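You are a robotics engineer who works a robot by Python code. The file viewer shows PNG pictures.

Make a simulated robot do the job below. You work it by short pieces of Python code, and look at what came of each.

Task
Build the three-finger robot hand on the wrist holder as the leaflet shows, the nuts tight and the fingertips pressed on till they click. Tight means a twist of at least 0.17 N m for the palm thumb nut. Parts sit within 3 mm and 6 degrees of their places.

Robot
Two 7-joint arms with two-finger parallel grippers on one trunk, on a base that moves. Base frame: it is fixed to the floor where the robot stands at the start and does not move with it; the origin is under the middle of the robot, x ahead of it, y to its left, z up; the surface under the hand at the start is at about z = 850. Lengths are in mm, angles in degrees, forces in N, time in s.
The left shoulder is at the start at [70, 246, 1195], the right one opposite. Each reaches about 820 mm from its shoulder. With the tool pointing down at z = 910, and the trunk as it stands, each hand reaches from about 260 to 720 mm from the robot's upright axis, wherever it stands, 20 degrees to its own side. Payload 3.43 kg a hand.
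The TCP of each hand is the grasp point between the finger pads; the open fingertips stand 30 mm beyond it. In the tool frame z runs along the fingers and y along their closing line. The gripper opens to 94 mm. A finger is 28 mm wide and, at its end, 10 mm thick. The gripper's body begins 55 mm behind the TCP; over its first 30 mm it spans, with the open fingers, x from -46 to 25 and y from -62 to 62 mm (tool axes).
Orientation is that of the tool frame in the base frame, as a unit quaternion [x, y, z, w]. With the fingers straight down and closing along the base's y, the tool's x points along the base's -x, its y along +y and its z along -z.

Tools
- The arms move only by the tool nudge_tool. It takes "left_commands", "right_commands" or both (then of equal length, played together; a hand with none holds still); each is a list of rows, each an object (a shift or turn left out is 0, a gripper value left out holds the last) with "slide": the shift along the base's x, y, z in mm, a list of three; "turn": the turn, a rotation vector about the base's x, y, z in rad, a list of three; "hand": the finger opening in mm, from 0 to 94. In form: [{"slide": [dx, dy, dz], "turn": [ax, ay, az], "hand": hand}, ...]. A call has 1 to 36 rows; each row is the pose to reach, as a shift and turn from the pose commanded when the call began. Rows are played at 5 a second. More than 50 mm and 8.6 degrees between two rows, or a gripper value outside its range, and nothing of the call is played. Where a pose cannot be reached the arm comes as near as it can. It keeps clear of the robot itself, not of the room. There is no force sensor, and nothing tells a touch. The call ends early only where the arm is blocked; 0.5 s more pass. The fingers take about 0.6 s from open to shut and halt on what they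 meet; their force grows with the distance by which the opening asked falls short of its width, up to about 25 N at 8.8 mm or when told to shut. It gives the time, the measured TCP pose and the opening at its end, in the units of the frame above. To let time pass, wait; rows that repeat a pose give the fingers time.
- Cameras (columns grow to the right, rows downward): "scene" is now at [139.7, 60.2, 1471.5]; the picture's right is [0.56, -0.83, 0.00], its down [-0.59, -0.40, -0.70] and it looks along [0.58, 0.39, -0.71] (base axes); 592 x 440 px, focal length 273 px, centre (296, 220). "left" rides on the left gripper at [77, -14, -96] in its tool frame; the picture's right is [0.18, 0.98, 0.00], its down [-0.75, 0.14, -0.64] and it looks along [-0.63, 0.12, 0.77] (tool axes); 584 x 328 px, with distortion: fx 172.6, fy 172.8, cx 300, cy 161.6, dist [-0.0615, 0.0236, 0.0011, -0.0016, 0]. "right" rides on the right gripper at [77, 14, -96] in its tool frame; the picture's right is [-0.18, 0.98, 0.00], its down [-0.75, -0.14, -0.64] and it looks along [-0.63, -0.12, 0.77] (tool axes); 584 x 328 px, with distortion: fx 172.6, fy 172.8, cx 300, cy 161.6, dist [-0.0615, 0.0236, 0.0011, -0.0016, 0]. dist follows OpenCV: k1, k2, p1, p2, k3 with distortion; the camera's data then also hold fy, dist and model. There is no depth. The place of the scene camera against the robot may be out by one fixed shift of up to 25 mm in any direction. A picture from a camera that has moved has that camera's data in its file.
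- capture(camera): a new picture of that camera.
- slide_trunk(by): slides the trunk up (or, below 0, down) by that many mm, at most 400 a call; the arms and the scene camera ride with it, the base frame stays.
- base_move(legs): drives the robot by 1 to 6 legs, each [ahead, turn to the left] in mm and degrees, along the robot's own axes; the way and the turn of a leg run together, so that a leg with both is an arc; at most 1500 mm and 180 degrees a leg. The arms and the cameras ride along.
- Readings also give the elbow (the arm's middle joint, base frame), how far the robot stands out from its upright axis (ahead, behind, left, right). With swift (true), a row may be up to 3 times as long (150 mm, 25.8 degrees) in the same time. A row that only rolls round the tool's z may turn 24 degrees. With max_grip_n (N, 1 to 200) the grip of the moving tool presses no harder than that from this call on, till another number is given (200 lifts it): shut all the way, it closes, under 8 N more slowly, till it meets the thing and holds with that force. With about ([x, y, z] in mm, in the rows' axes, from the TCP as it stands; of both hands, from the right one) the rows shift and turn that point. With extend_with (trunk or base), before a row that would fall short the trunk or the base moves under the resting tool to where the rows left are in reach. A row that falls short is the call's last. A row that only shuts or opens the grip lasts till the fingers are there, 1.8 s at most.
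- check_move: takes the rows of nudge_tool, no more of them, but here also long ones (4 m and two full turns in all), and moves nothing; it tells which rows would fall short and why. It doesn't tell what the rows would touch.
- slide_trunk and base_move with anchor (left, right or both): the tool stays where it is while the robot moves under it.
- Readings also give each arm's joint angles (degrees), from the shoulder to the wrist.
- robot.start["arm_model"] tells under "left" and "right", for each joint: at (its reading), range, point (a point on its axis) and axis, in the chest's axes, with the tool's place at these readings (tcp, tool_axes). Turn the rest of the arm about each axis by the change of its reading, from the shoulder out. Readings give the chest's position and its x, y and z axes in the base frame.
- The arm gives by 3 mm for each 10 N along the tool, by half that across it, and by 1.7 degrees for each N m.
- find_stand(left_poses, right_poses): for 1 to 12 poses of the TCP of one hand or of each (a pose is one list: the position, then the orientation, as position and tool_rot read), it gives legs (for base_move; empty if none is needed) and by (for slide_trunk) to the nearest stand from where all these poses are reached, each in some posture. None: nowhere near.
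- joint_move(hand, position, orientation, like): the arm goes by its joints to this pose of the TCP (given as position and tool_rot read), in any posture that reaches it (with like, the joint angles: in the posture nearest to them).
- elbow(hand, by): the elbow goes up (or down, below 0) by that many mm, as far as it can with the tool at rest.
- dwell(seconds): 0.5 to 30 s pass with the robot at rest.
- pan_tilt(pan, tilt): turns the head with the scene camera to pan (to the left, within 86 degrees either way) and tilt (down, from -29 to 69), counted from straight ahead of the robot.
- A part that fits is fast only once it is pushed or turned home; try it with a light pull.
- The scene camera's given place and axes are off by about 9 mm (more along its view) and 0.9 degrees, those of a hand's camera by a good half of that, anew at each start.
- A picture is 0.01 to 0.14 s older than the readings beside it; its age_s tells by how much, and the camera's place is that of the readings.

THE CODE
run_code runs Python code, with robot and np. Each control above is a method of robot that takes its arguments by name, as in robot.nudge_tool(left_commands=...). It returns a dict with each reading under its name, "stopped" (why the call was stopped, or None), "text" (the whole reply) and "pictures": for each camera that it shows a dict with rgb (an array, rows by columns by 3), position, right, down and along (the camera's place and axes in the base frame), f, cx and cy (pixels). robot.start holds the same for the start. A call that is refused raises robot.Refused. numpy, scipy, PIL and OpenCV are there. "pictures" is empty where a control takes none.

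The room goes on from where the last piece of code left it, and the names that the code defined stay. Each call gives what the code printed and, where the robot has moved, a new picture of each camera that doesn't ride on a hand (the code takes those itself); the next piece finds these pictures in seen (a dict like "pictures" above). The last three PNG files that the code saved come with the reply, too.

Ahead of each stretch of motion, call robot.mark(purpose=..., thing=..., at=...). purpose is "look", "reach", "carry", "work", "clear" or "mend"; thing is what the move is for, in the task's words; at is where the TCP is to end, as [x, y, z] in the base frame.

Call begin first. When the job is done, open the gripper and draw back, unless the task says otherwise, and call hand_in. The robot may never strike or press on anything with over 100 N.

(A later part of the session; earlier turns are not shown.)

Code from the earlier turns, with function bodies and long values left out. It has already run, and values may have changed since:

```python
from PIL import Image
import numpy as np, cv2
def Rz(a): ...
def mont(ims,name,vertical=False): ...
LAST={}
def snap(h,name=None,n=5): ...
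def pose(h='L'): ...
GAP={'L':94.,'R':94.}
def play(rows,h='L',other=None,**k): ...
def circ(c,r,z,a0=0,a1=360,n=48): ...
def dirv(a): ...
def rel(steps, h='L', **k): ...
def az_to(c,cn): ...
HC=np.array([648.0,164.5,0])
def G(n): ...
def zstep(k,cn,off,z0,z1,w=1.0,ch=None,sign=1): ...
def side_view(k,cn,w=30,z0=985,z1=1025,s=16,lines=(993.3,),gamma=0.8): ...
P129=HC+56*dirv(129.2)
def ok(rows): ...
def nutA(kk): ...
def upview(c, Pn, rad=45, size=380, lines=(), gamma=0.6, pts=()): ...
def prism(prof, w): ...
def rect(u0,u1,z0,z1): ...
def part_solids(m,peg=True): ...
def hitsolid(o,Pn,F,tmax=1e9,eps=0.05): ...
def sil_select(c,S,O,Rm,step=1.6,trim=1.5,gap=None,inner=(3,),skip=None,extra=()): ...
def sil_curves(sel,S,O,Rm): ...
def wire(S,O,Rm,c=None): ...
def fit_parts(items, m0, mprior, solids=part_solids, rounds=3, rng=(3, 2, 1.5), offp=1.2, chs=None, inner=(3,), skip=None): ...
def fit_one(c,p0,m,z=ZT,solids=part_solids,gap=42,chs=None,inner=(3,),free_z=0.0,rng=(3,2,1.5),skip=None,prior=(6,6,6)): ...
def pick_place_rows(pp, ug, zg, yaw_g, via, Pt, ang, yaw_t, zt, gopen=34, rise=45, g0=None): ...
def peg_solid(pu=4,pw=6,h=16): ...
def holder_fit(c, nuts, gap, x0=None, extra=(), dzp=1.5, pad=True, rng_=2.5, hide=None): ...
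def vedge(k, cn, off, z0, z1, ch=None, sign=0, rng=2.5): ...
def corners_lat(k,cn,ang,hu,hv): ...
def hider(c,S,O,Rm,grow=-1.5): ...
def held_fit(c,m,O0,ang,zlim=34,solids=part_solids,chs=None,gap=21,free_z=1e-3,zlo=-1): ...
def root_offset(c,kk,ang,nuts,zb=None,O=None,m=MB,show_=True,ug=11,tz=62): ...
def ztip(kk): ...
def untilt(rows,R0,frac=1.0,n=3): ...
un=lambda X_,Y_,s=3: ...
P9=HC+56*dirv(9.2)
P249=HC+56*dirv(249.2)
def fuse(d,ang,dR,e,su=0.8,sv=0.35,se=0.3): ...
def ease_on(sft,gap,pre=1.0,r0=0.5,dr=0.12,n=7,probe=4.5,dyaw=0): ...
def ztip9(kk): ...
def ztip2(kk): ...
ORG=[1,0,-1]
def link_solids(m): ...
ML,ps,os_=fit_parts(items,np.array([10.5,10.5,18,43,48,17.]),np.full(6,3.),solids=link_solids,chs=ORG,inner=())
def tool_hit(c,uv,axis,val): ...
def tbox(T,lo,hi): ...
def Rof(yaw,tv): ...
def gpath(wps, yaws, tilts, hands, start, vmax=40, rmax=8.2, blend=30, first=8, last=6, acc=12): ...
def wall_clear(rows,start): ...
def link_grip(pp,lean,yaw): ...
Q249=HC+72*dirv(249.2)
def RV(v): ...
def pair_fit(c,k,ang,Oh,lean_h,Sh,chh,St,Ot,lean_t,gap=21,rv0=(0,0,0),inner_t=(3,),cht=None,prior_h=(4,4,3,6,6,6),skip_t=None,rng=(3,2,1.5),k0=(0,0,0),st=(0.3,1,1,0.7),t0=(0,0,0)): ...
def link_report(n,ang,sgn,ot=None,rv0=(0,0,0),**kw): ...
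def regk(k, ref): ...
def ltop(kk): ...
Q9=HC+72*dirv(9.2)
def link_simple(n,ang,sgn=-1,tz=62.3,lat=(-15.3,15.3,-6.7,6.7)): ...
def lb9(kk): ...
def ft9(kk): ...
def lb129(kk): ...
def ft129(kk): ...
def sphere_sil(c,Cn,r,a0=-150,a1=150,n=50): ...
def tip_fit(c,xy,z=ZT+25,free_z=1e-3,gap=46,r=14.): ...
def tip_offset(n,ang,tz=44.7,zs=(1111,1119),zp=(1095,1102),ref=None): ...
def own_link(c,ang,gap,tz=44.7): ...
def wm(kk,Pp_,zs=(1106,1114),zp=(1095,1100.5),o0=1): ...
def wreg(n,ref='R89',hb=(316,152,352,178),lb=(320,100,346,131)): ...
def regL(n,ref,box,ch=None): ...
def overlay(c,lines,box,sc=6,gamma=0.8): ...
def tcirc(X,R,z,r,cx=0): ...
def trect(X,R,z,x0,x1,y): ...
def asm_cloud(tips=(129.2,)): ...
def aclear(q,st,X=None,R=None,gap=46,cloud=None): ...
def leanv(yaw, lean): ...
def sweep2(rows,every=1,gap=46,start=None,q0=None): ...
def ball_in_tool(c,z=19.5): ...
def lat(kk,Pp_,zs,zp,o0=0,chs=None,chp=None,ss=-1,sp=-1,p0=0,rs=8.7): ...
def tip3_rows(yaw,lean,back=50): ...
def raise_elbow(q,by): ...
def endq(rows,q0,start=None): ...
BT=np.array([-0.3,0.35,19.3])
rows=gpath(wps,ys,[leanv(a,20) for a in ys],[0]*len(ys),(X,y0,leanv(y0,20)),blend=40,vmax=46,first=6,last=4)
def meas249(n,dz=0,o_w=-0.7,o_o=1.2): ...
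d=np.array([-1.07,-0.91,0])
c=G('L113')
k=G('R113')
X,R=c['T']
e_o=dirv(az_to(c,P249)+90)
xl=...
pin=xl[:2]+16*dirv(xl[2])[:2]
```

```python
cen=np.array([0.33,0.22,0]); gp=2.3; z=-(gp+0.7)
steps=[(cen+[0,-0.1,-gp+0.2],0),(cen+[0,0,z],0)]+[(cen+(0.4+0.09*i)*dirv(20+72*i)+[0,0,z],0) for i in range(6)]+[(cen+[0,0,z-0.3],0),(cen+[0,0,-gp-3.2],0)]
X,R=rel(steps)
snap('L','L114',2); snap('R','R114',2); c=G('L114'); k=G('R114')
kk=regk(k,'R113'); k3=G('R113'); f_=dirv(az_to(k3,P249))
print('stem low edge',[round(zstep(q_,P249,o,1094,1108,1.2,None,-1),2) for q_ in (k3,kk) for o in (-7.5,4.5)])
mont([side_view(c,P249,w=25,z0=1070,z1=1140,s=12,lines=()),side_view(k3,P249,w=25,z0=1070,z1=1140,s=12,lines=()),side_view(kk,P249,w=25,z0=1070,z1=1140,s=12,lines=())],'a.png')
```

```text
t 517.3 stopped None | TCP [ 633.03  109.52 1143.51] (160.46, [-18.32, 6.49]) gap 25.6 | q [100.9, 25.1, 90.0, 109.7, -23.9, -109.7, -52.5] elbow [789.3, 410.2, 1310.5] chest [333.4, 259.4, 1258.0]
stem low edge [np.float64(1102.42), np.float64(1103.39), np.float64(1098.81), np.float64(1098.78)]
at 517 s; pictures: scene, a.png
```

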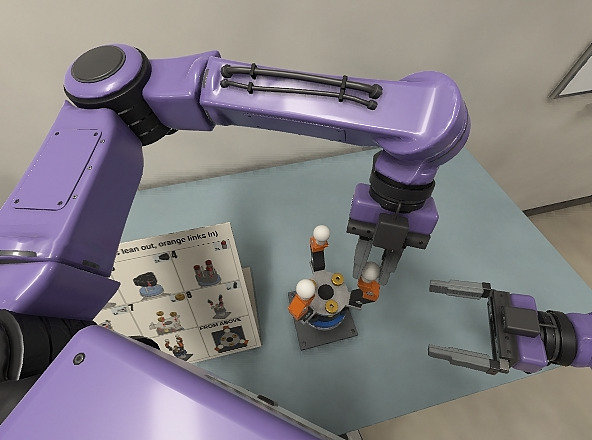

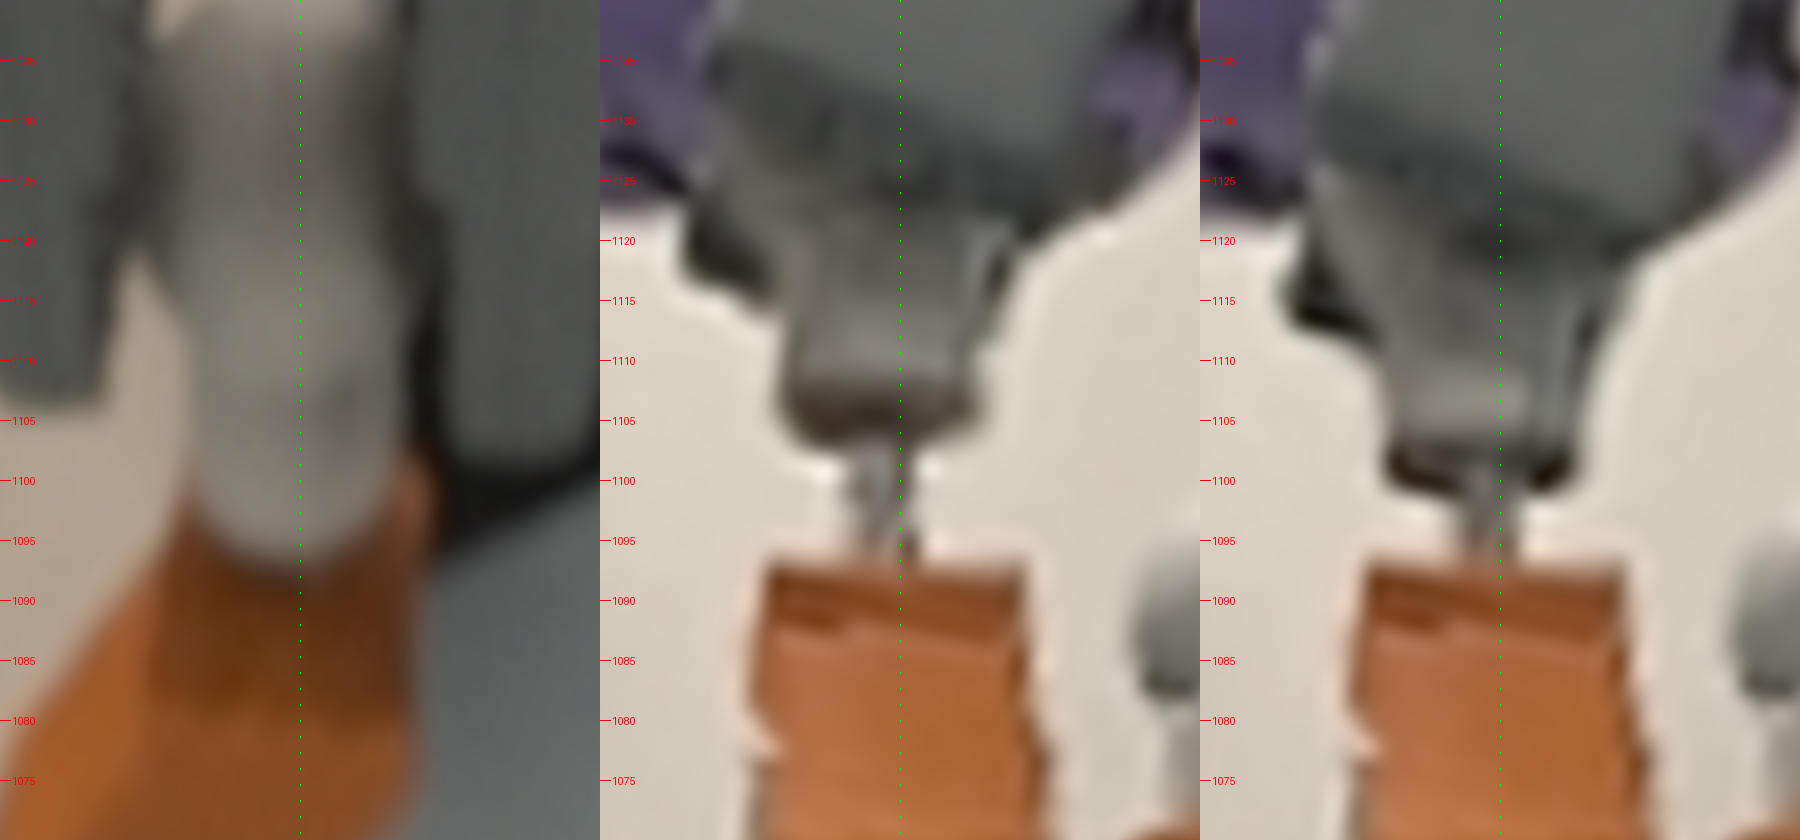

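```python
robot.mark(purpose='work',thing='white fingertip',at=[633.8,109.7,1132.5])
X,R=rel([([0,0,-1.7],0),([0,0,-3.5],0)])
snap('L','L115',2); snap('R','R115',2); c=G('L115'); k4=regk(G('R114'),'R113'); kk=regk(G('R115'),'R113')
print('stem low edge',[round(zstep(q_,P249,o,1093,1104,1.2,None,-1),2) for q_ in (k4,kk) for o in (-7.5,4.5)])
mont([side_view(c,P249,w=25,z0=1070,z1=1140,s=12,lines=()),side_view(k4,P249,w=25,z0=1070,z1=1140,s=12,lines=()),side_view(kk,P249,w=25,z0=1070,z1=1140,s=12,lines=())],'a.png')
```

```text
t 518.4 stopped None | TCP [ 634.77  110.12 1139.69] (160.52, [-18.34, 6.35]) gap 25.6 | q [100.5, 25.3, 89.7, 110.0, -24.6, -109.3, -52.8] elbow [790.5, 410.7, 1310.4] chest [333.4, 259.4, 1258.0]
stem low edge [np.float64(1098.81), np.float64(1098.78), np.float64(1095.75), np.float64(1095.75)]
at 518 s; pictures: scene, a.png
```

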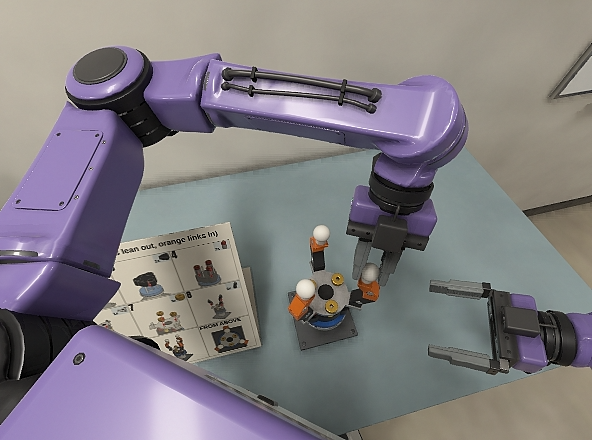

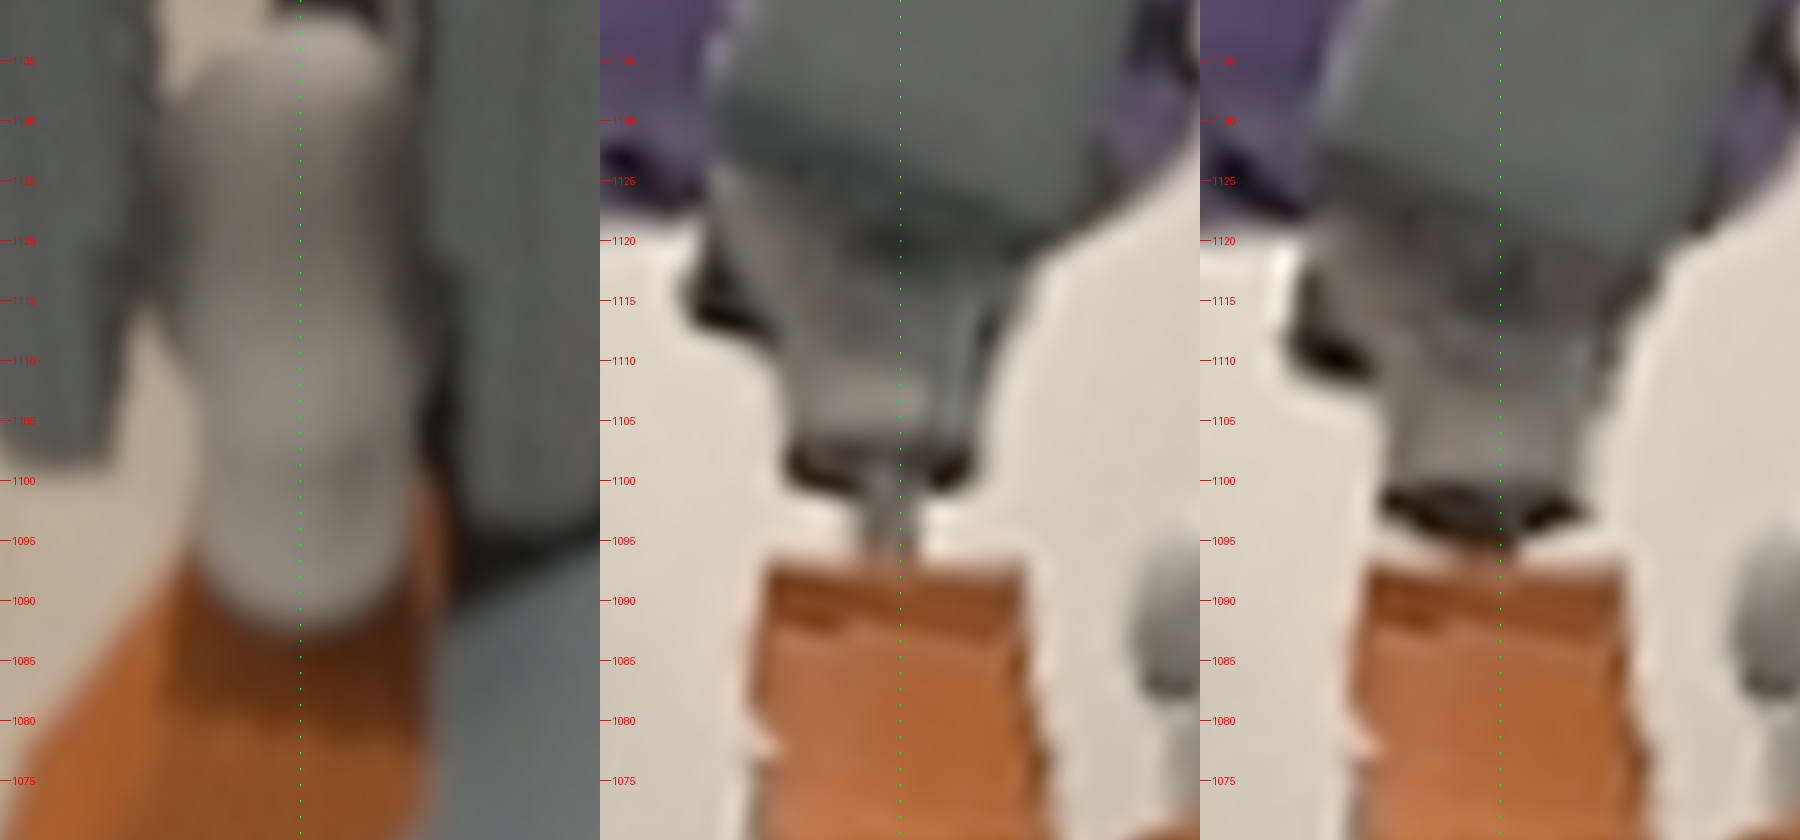

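```python
X,R=rel([([0,0,-3],0),([0,0,-6.5],0),([0,0,-10],0),([0,0,-13.3],0),([0,0,-16],0)])
snap('L','L116',2); snap('R','R116',2); c=G('L116'); k5=regk(G('R115'),'R113'); kk=regk(G('R116'),'R113')
print('finger corner z',[round(zstep(q_,P249,-15,a,b_,1.5,None,-1),2) for q_,a,b_ in ((k5,1103,1114),(kk,1095,1106))])
mont([side_view(c,P249,w=25,z0=1065,z1=1135,s=12,lines=()),side_view(k5,P249,w=25,z0=1065,z1=1135,s=12,lines=()),side_view(kk,P249,w=25,z0=1065,z1=1135,s=12,lines=())],'a.png')
```

```text
t 519.8 stopped None | TCP [ 633.49  111.53 1131.51] (160.31, [-18.76, 6.11]) gap 25.6 | q [99.5, 25.5, 89.3, 110.1, -26.0, -108.2, -53.7] elbow [792.9, 413.2, 1304.3] chest [331.1, 260.5, 1258.9]
finger corner z [np.float64(1108.12), np.float64(1100.42)]
at 520 s; pictures: scene, a.png
```

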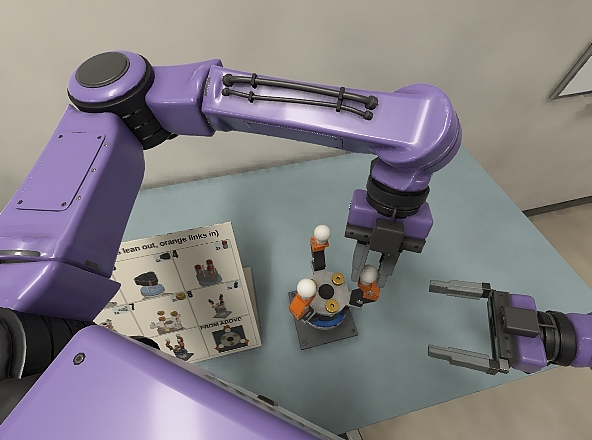

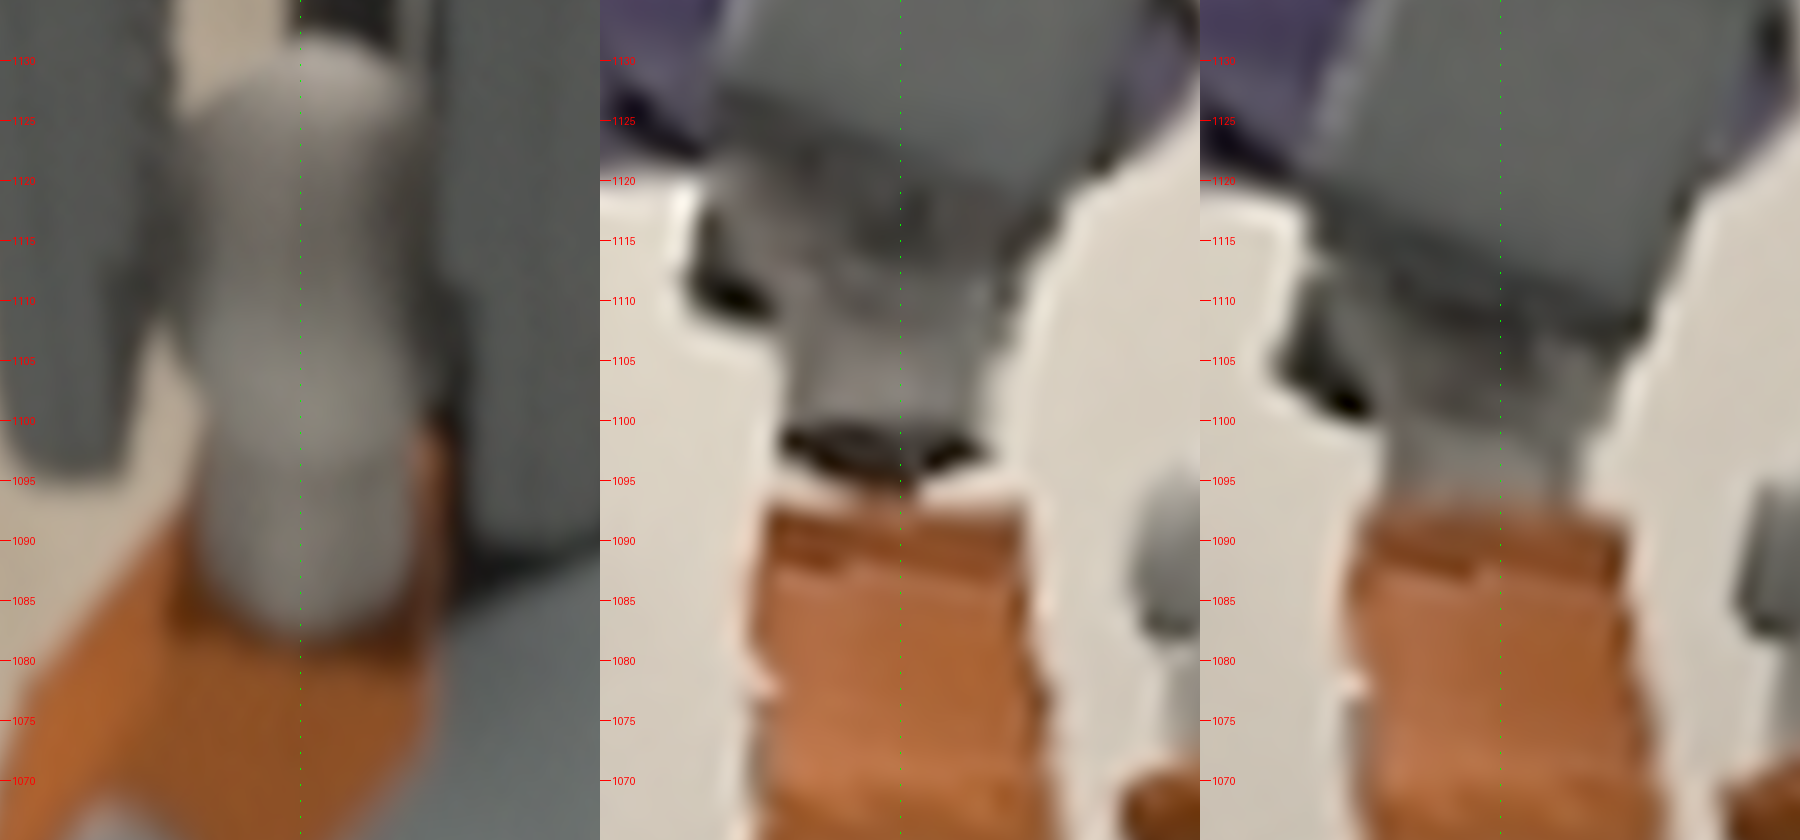

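```python
X,R=rel([([0,0,4],0),([0,0,8.5],0),([0,0,12.3],0)])
snap('L','L117',2); snap('R','R117',2)
ks=[regk(G('R'+n),'R113') for n in ('113','116','117')]
for q_ in ks: print('finger z %.2f'%zstep(q_,P249,-15,1095,1108,1.5,None,-1),'link top',[round(zstep(q_,P249,o,1086,1100,1.5,ORG,-1),2) for o in (-7,0,7)],'link foot',[round(zstep(q_,P249,o,1042,1060,2.5,ORG,1),2) for o in (-4,6)])
c0=G('L116'); vs=[]
for n in ('116','117'):
    v=dict(c0); v['rgb']=G('L'+n)['rgb']; vs.append(side_view(v,P249-8*dirv(75),w=28,z0=1010,z1=1135,s=8,lines=()))
mont(vs+[side_view(q_,P249,w=26,z0=1010,z1=1135,s=8,lines=()) for q_ in ks[1:]],'a.png')
```

```text
t 521.0 stopped None | TCP [ 634.06  110.5  1135.08] (160.49, [-18.37, 6.44]) gap 25.6 | q [100.5, 25.2, 89.0, 110.1, -25.3, -108.4, -53.3] elbow [791.5, 410.9, 1307.7] chest [332.5, 259.0, 1259.3]
finger z 1097.00 link top [np.float64(1093.69), np.float64(1093.69), np.float64(1092.79)] link foot [np.float64(1048.0), np.float64(1047.8)]
finger z 1100.42 link top [np.float64(1093.27), np.float64(1093.19), np.float64(1092.48)] link foot [np.float64(1047.77), np.float64(1047.98)]
finger z 1102.50 link top [np.float64(1095.58), np.float64(1095.31), np.float64(1094.88)] link foot [np.float64(1050.1), np.float64(1049.89)]
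at 521 s; pictures: scene, a.png
```

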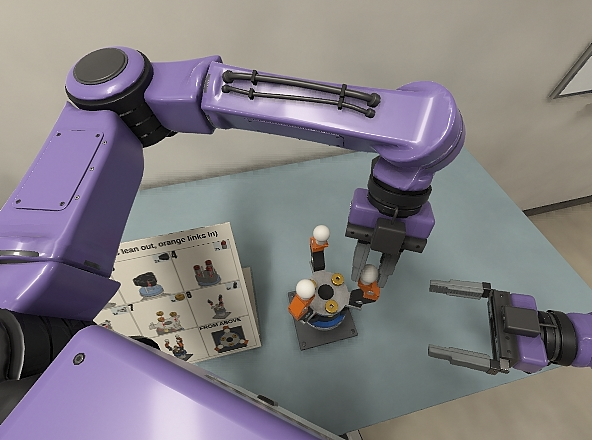

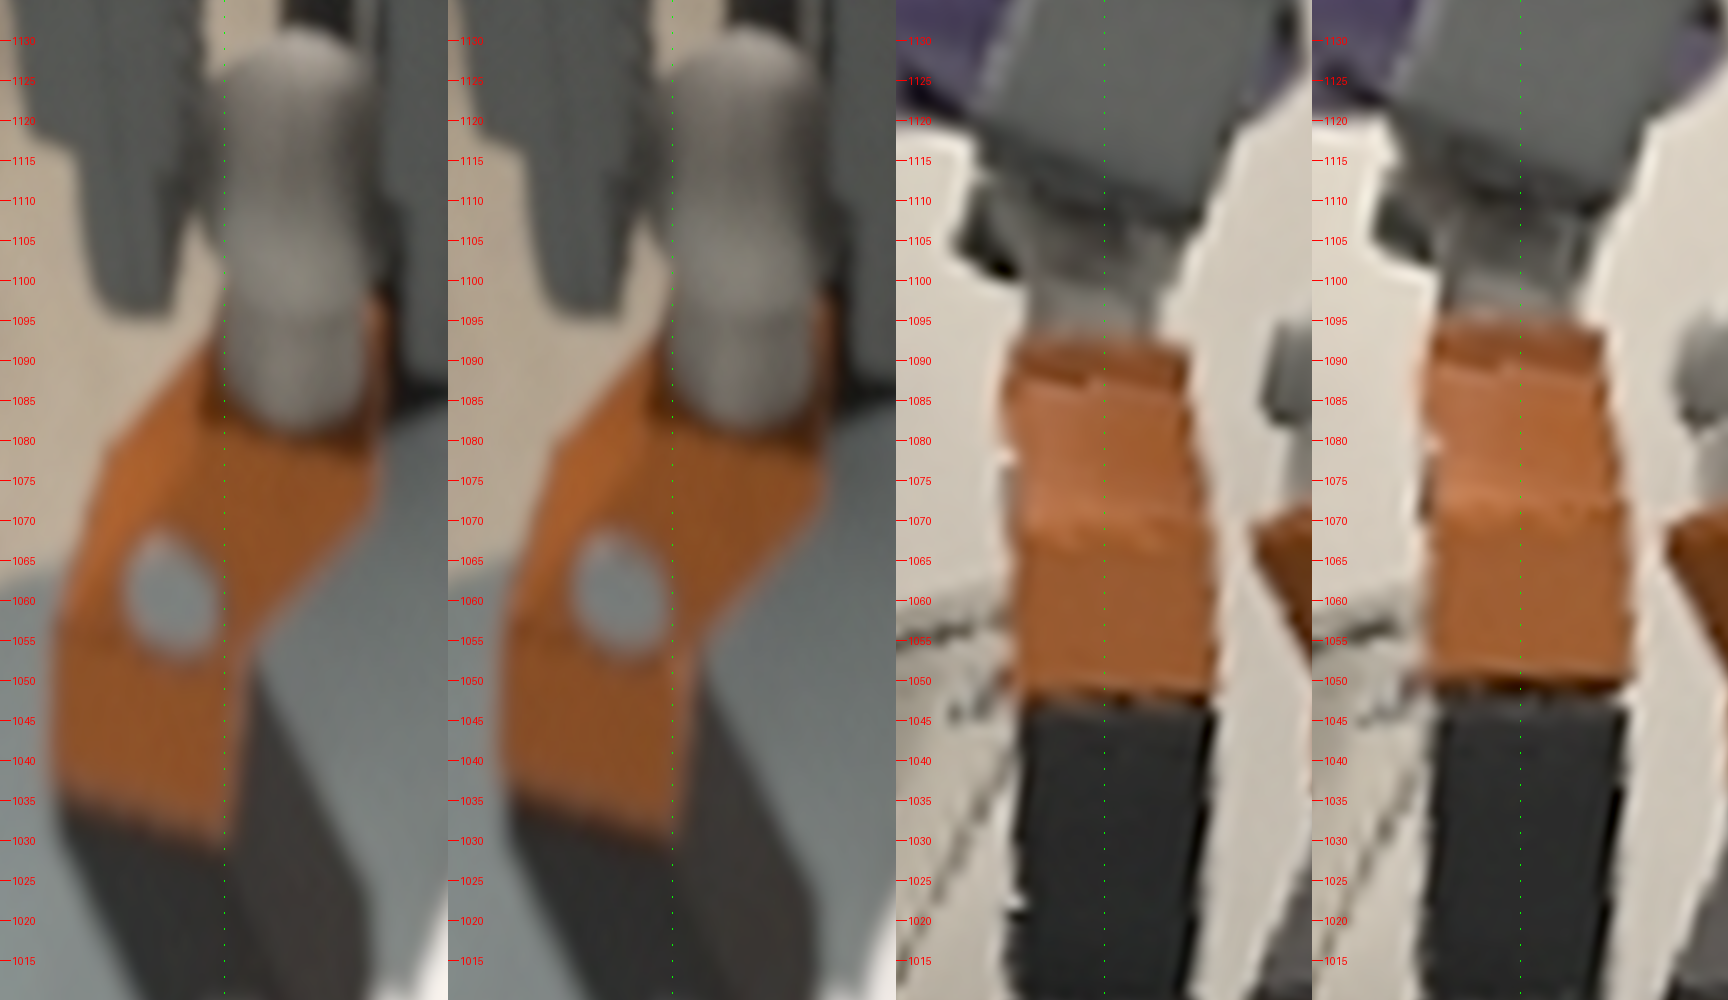

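```python
robot.mark(purpose='work',thing='white fingertip',at=[634,110.5,1132.5])
X,R=rel([([0,0,-3.0],0),([0,0,-5.8],0),([0,0,-4.0],0)])
u=-R[:,2]
robot.mark(purpose='clear',thing='white fingertip',at=(X+u*100).round(1).tolist())
rows=[dict(slide=(u*s_).round(2).tolist(),hand=h_) for s_,h_ in ((0,46),(5,46),(20,46),(45,55),(72,70),(92,80),(100,80))]
if ok(rows):
    X,R=play(rows); GAP['L']=80
snap('L','L118',3); snap('R','R118',3); snap('S','S118',2)
kk=regk(G('R118'),'R113')
for q_ in (G('R113'),kk): print('link top',[round(zstep(q_,P249,o,1086,1100,1.5,ORG,-1),2) for o in (-7,0,7)],'link foot',[round(zstep(q_,P249,o,1042,1060,2.5,ORG,1),2) for o in (-4,6)])
mont([upview(G('L118'),np.r_[HC[:2],1040],115,900,gamma=0.8),side_view(kk,HC,w=100,z0=880,z1=1160,s=3.6,lines=())],'a.png')
```

```text
t 521.7 stopped None | TCP [ 633.48  110.1  1132.63] (160.53, [-18.5, 6.42]) gap 25.6 | q [99.3, 25.3, 89.8, 109.9, -25.7, -109.2, -52.9] elbow [791.3, 410.8, 1306.6] chest [332.0, 258.0, 1257.7]
t 523.8 stopped None | TCP [ 666.22   98.87 1226.09] (160.48, [-18.47, 6.24]) gap 80.2 | q [110.4, 23.3, 91.3, 98.5, -8.5, -121.0, -52.3] elbow [774.9, 410.6, 1353.8] chest [332.7, 258.3, 1258.6]
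link top [np.float64(1093.69), np.float64(1093.69), np.float64(1092.79)] link foot [np.float64(1048.0), np.float64(1047.8)]
link top [np.float64(1093.91), np.float64(1093.55), np.float64(1092.98)] link foot [np.float64(1048.0), np.float64(1047.73)]
at 524 s; pictures: scene, a.png
```

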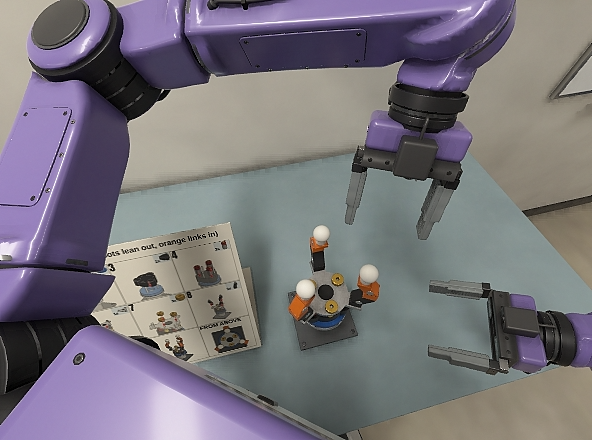

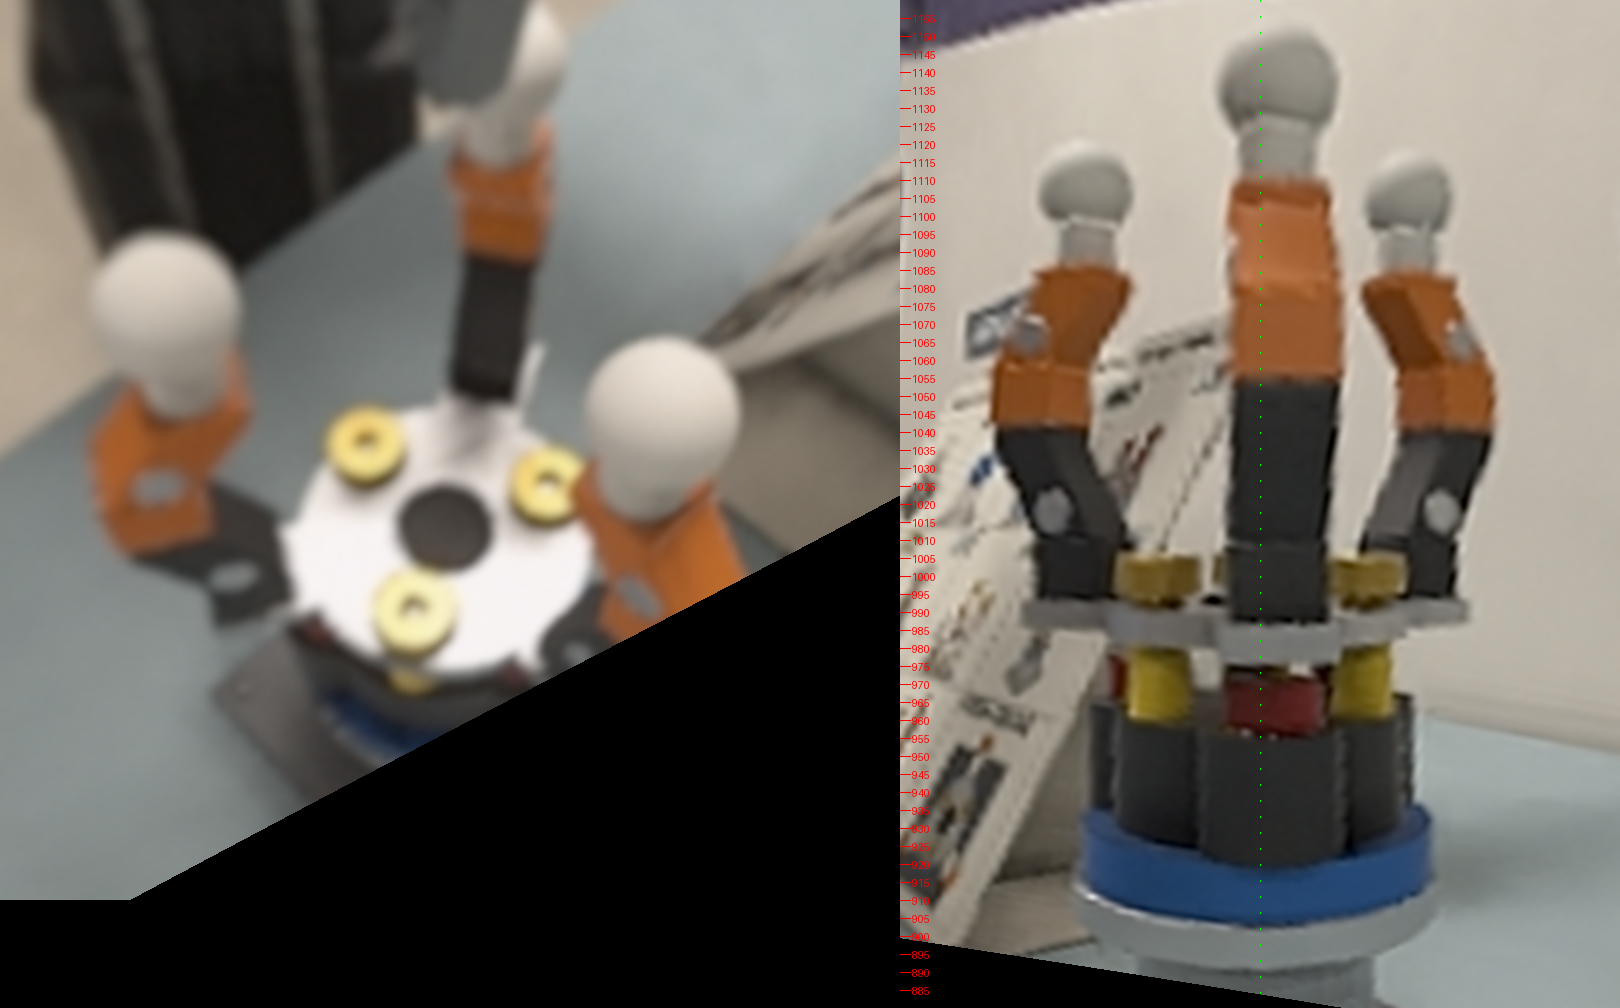

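```python
c=G('L118'); k=G('R118')
for nm,Pp_,ang in (('9',P9,9.2),('129',P129,129.2),('249',P249,249.2)):
    f_=dirv(az_to(k,Pp_))
    l,r_=vedge(k,Pp_,-13.5,1113,1119,sign=-1,rng=3.5),vedge(k,Pp_,13.5,1113,1119,sign=-1 if 0 else 1,rng=3.5)
    sl,sr=vedge(k,Pp_,-8.7,1096,1102,sign=-1,rng=3.5),vedge(k,Pp_,8.7,1096,1102,sign=1,rng=3.5)
    print(nm,'ball lateral %.1f stem lateral %.1f'%((l+r_)/2,(sl+sr)/2),'top z %.1f'%zstep(k,Pp_,(l+r_)/2,1124,1136,3,None,1))
for nm,Pp_,Q,ang in (('9',P9,Q9,9.2),('249',P249,Q249,249.2)):
    xb=tip_fit(c,Pp_,z=1116,gap=80); print(nm,'ball off its place',(xb[:2]-Pp_[:2]).round(1))
s=G('S97'); a=Image.fromarray(s['rgb'][135:280,158:365]).resize((1242,870),Image.LANCZOS)
s2=G('S118'); b=Image.fromarray(s2['rgb'][215:360,280:390]).resize((660,870),Image.LANCZOS)
mont([a,b],'a.png')
print(pose('R'))
```

```text
9 ball lateral 0.2 stem lateral -0.3 top z 1124.8
129 ball lateral -0.6 stem lateral -0.3 top z 1124.8
249 ball lateral 0.1 stem lateral -0.1 top z 1125.3
fit [ 701.79  172.93 1116.     13.85] med|r| px 0.06 n 55
9 ball off its place [-1.5 -0.5]
fit [ 626.88  111.43 1116.     14.53] med|r| px 0.24 n 50
249 ball off its place [-1.2 -0.7]
(array([ 567.26404482,  -14.63985364, 1051.22721301]), array([[-0.11554068, -0.93334942,  0.33986647],
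       [-0.2863016 ,  0.35892947,  0.88836987],
       [-0.9511476 ,  0.00533855, -0.30869038]]))
at 524 s; pictures: a.png
```

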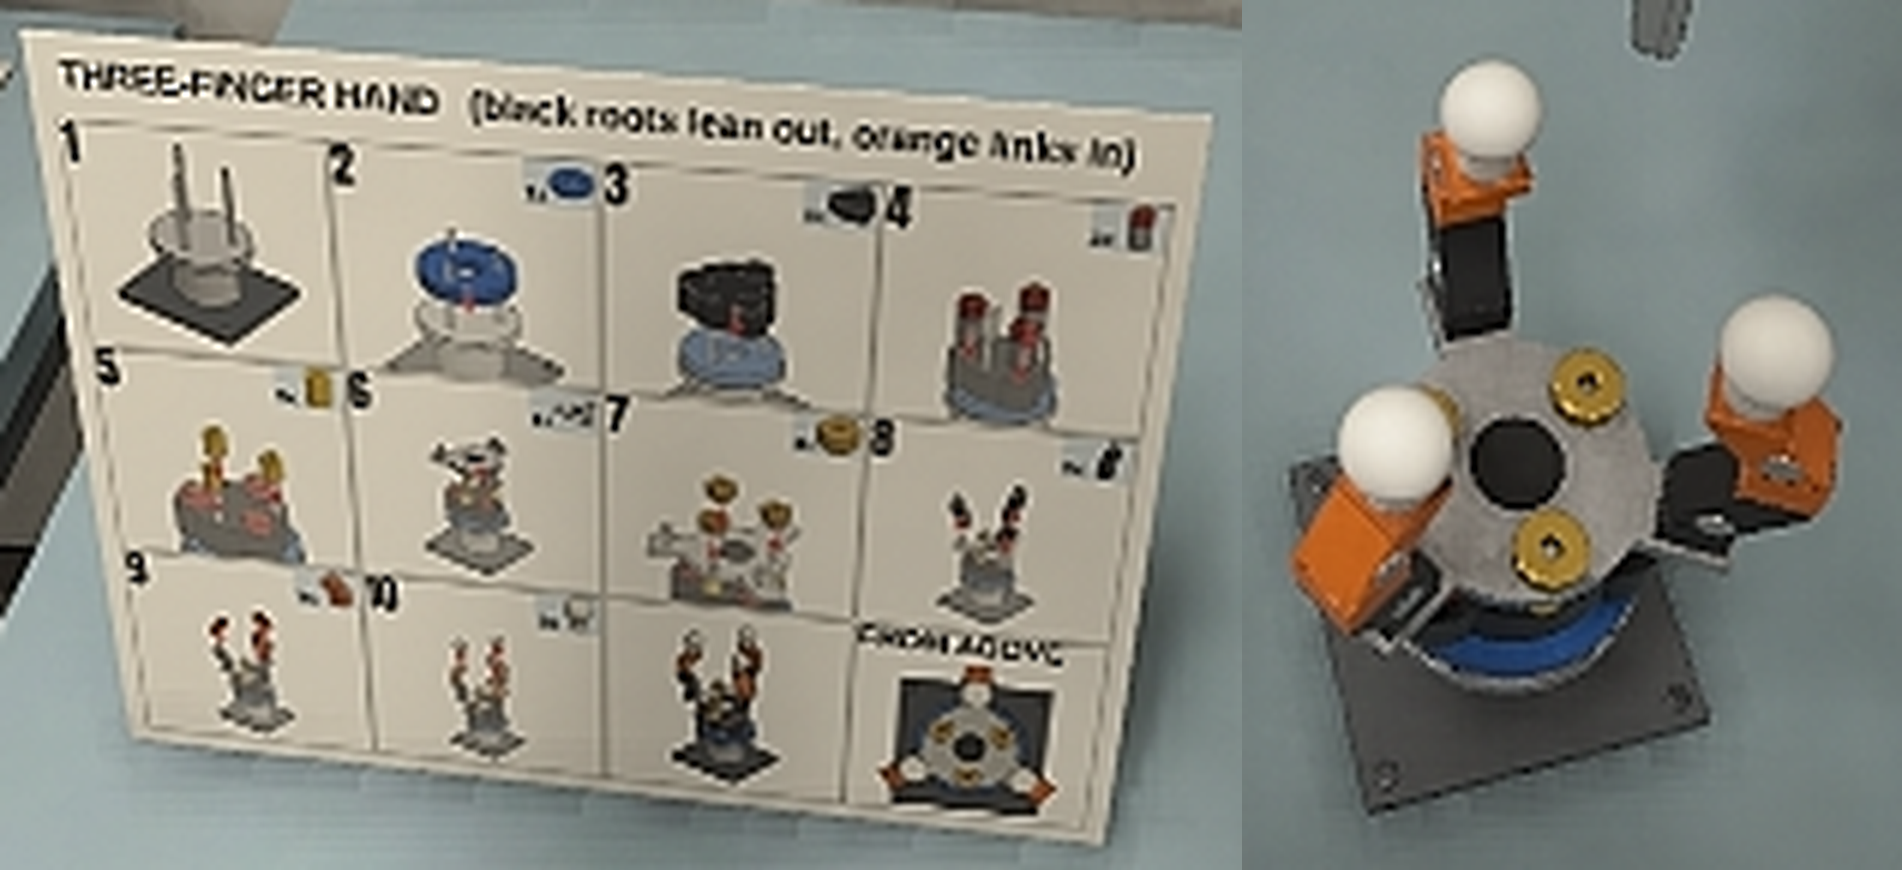

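```python
XL_,RL_=pose('L'); XR_,RR_=pose('R')
dl=np.array([45,-15,35.]); dr=-RR_[:,2]*55
lr=[dict(slide=(dl*f).round(1).tolist(),hand=h_) for f,h_ in ((0.2,86),(0.55,94),(0.85,94),(1,94))]
rr=[dict(slide=(dr*f).round(1).tolist(),hand=94) for f in (0.2,0.55,0.85,1)]
t=robot.check_move(left_commands=lr,right_commands=rr)['text']; print(t[:400])
if 'fall short' not in t and 'every row is in reach' in t:
    robot.mark(purpose='clear',thing='three-finger robot hand',at=(XL_+dl).round(1).tolist())
    r=robot.nudge_tool(left_commands=lr,right_commands=rr); LAST['r']=r; print(r['text'][:700])
    snap('R','R119',3); k=G('R119'); snap('L','L119',2)
    mont([side_view(k,HC,w=100,z0=880,z1=1160,s=3.2,lines=()),Image.fromarray(G('L119')['rgb']).resize((1168,656))],'a.png')
```

```text
every row is in reach
time_s: 524.9
left_position: [712.1, 86.2, 1260.2]
left_tool_rot: [0.971, -0.167, -0.171, -0.028]
left_finger_gap: 94.2
left_joint angles: [114.6, 20.1, 88.7, 85.5, -0.5, -129.9, -55.0]
left_elbow: [768.8, 394.1, 1377.6]
right_position: [548.6, -63.2, 1070.8]
right_tool_rot: [-0.457, 0.668, 0.335, 0.484]
right_finger_gap: 94.2
right_joint angles: [97.7, 91.6, 58.1, 126.2, 138.4, 64.8, 61.5]
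right_elbow: [168.5, -261.7, 1246.7]
left joints allow a turn about the tool's z of: [150.0, -290.0]
right joints allow a turn about the tool's z of: [110.0, -230.0]
trunk travel left (down, up): [-840.0, 0.0]
robot x, y, heading: [329.8, 256.1, -26.6]
stands out: [551.0, 272.0, 381.0, 603.0]
chest positi
at 525 s; pictures: scene, a.png
```

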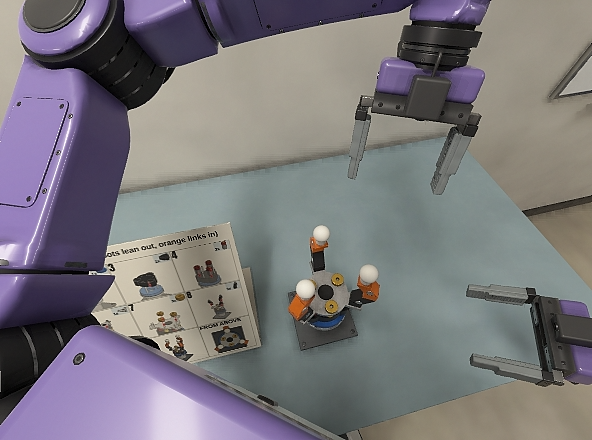

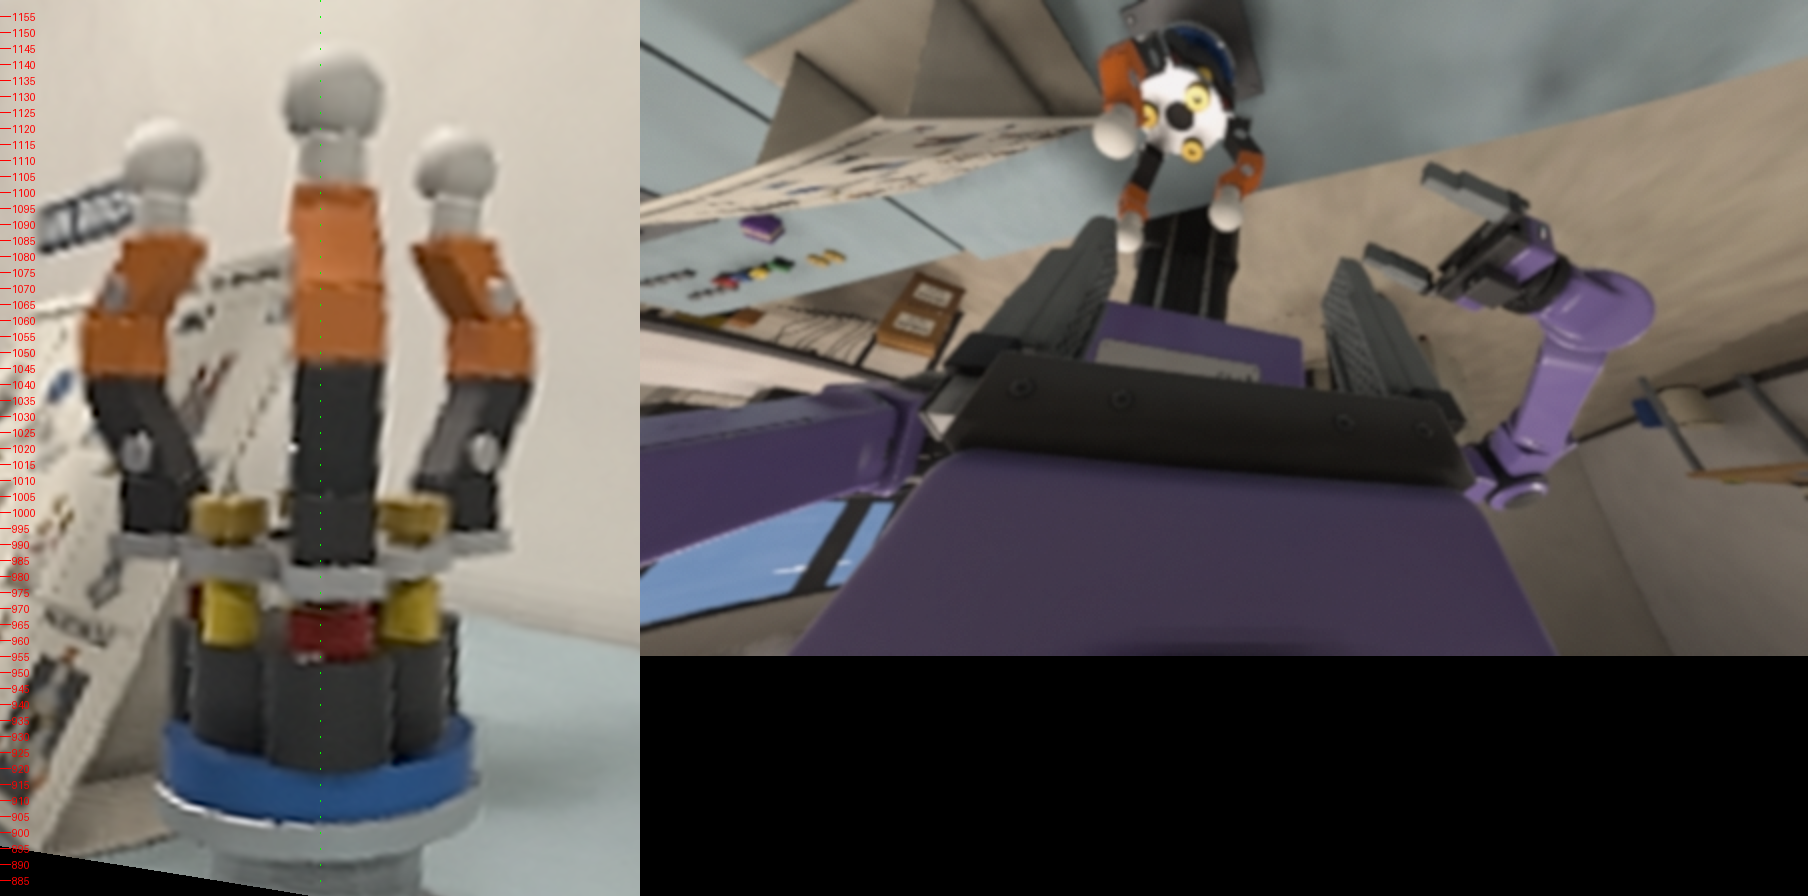

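Request:
hand_in()

```text
Handed in.
```

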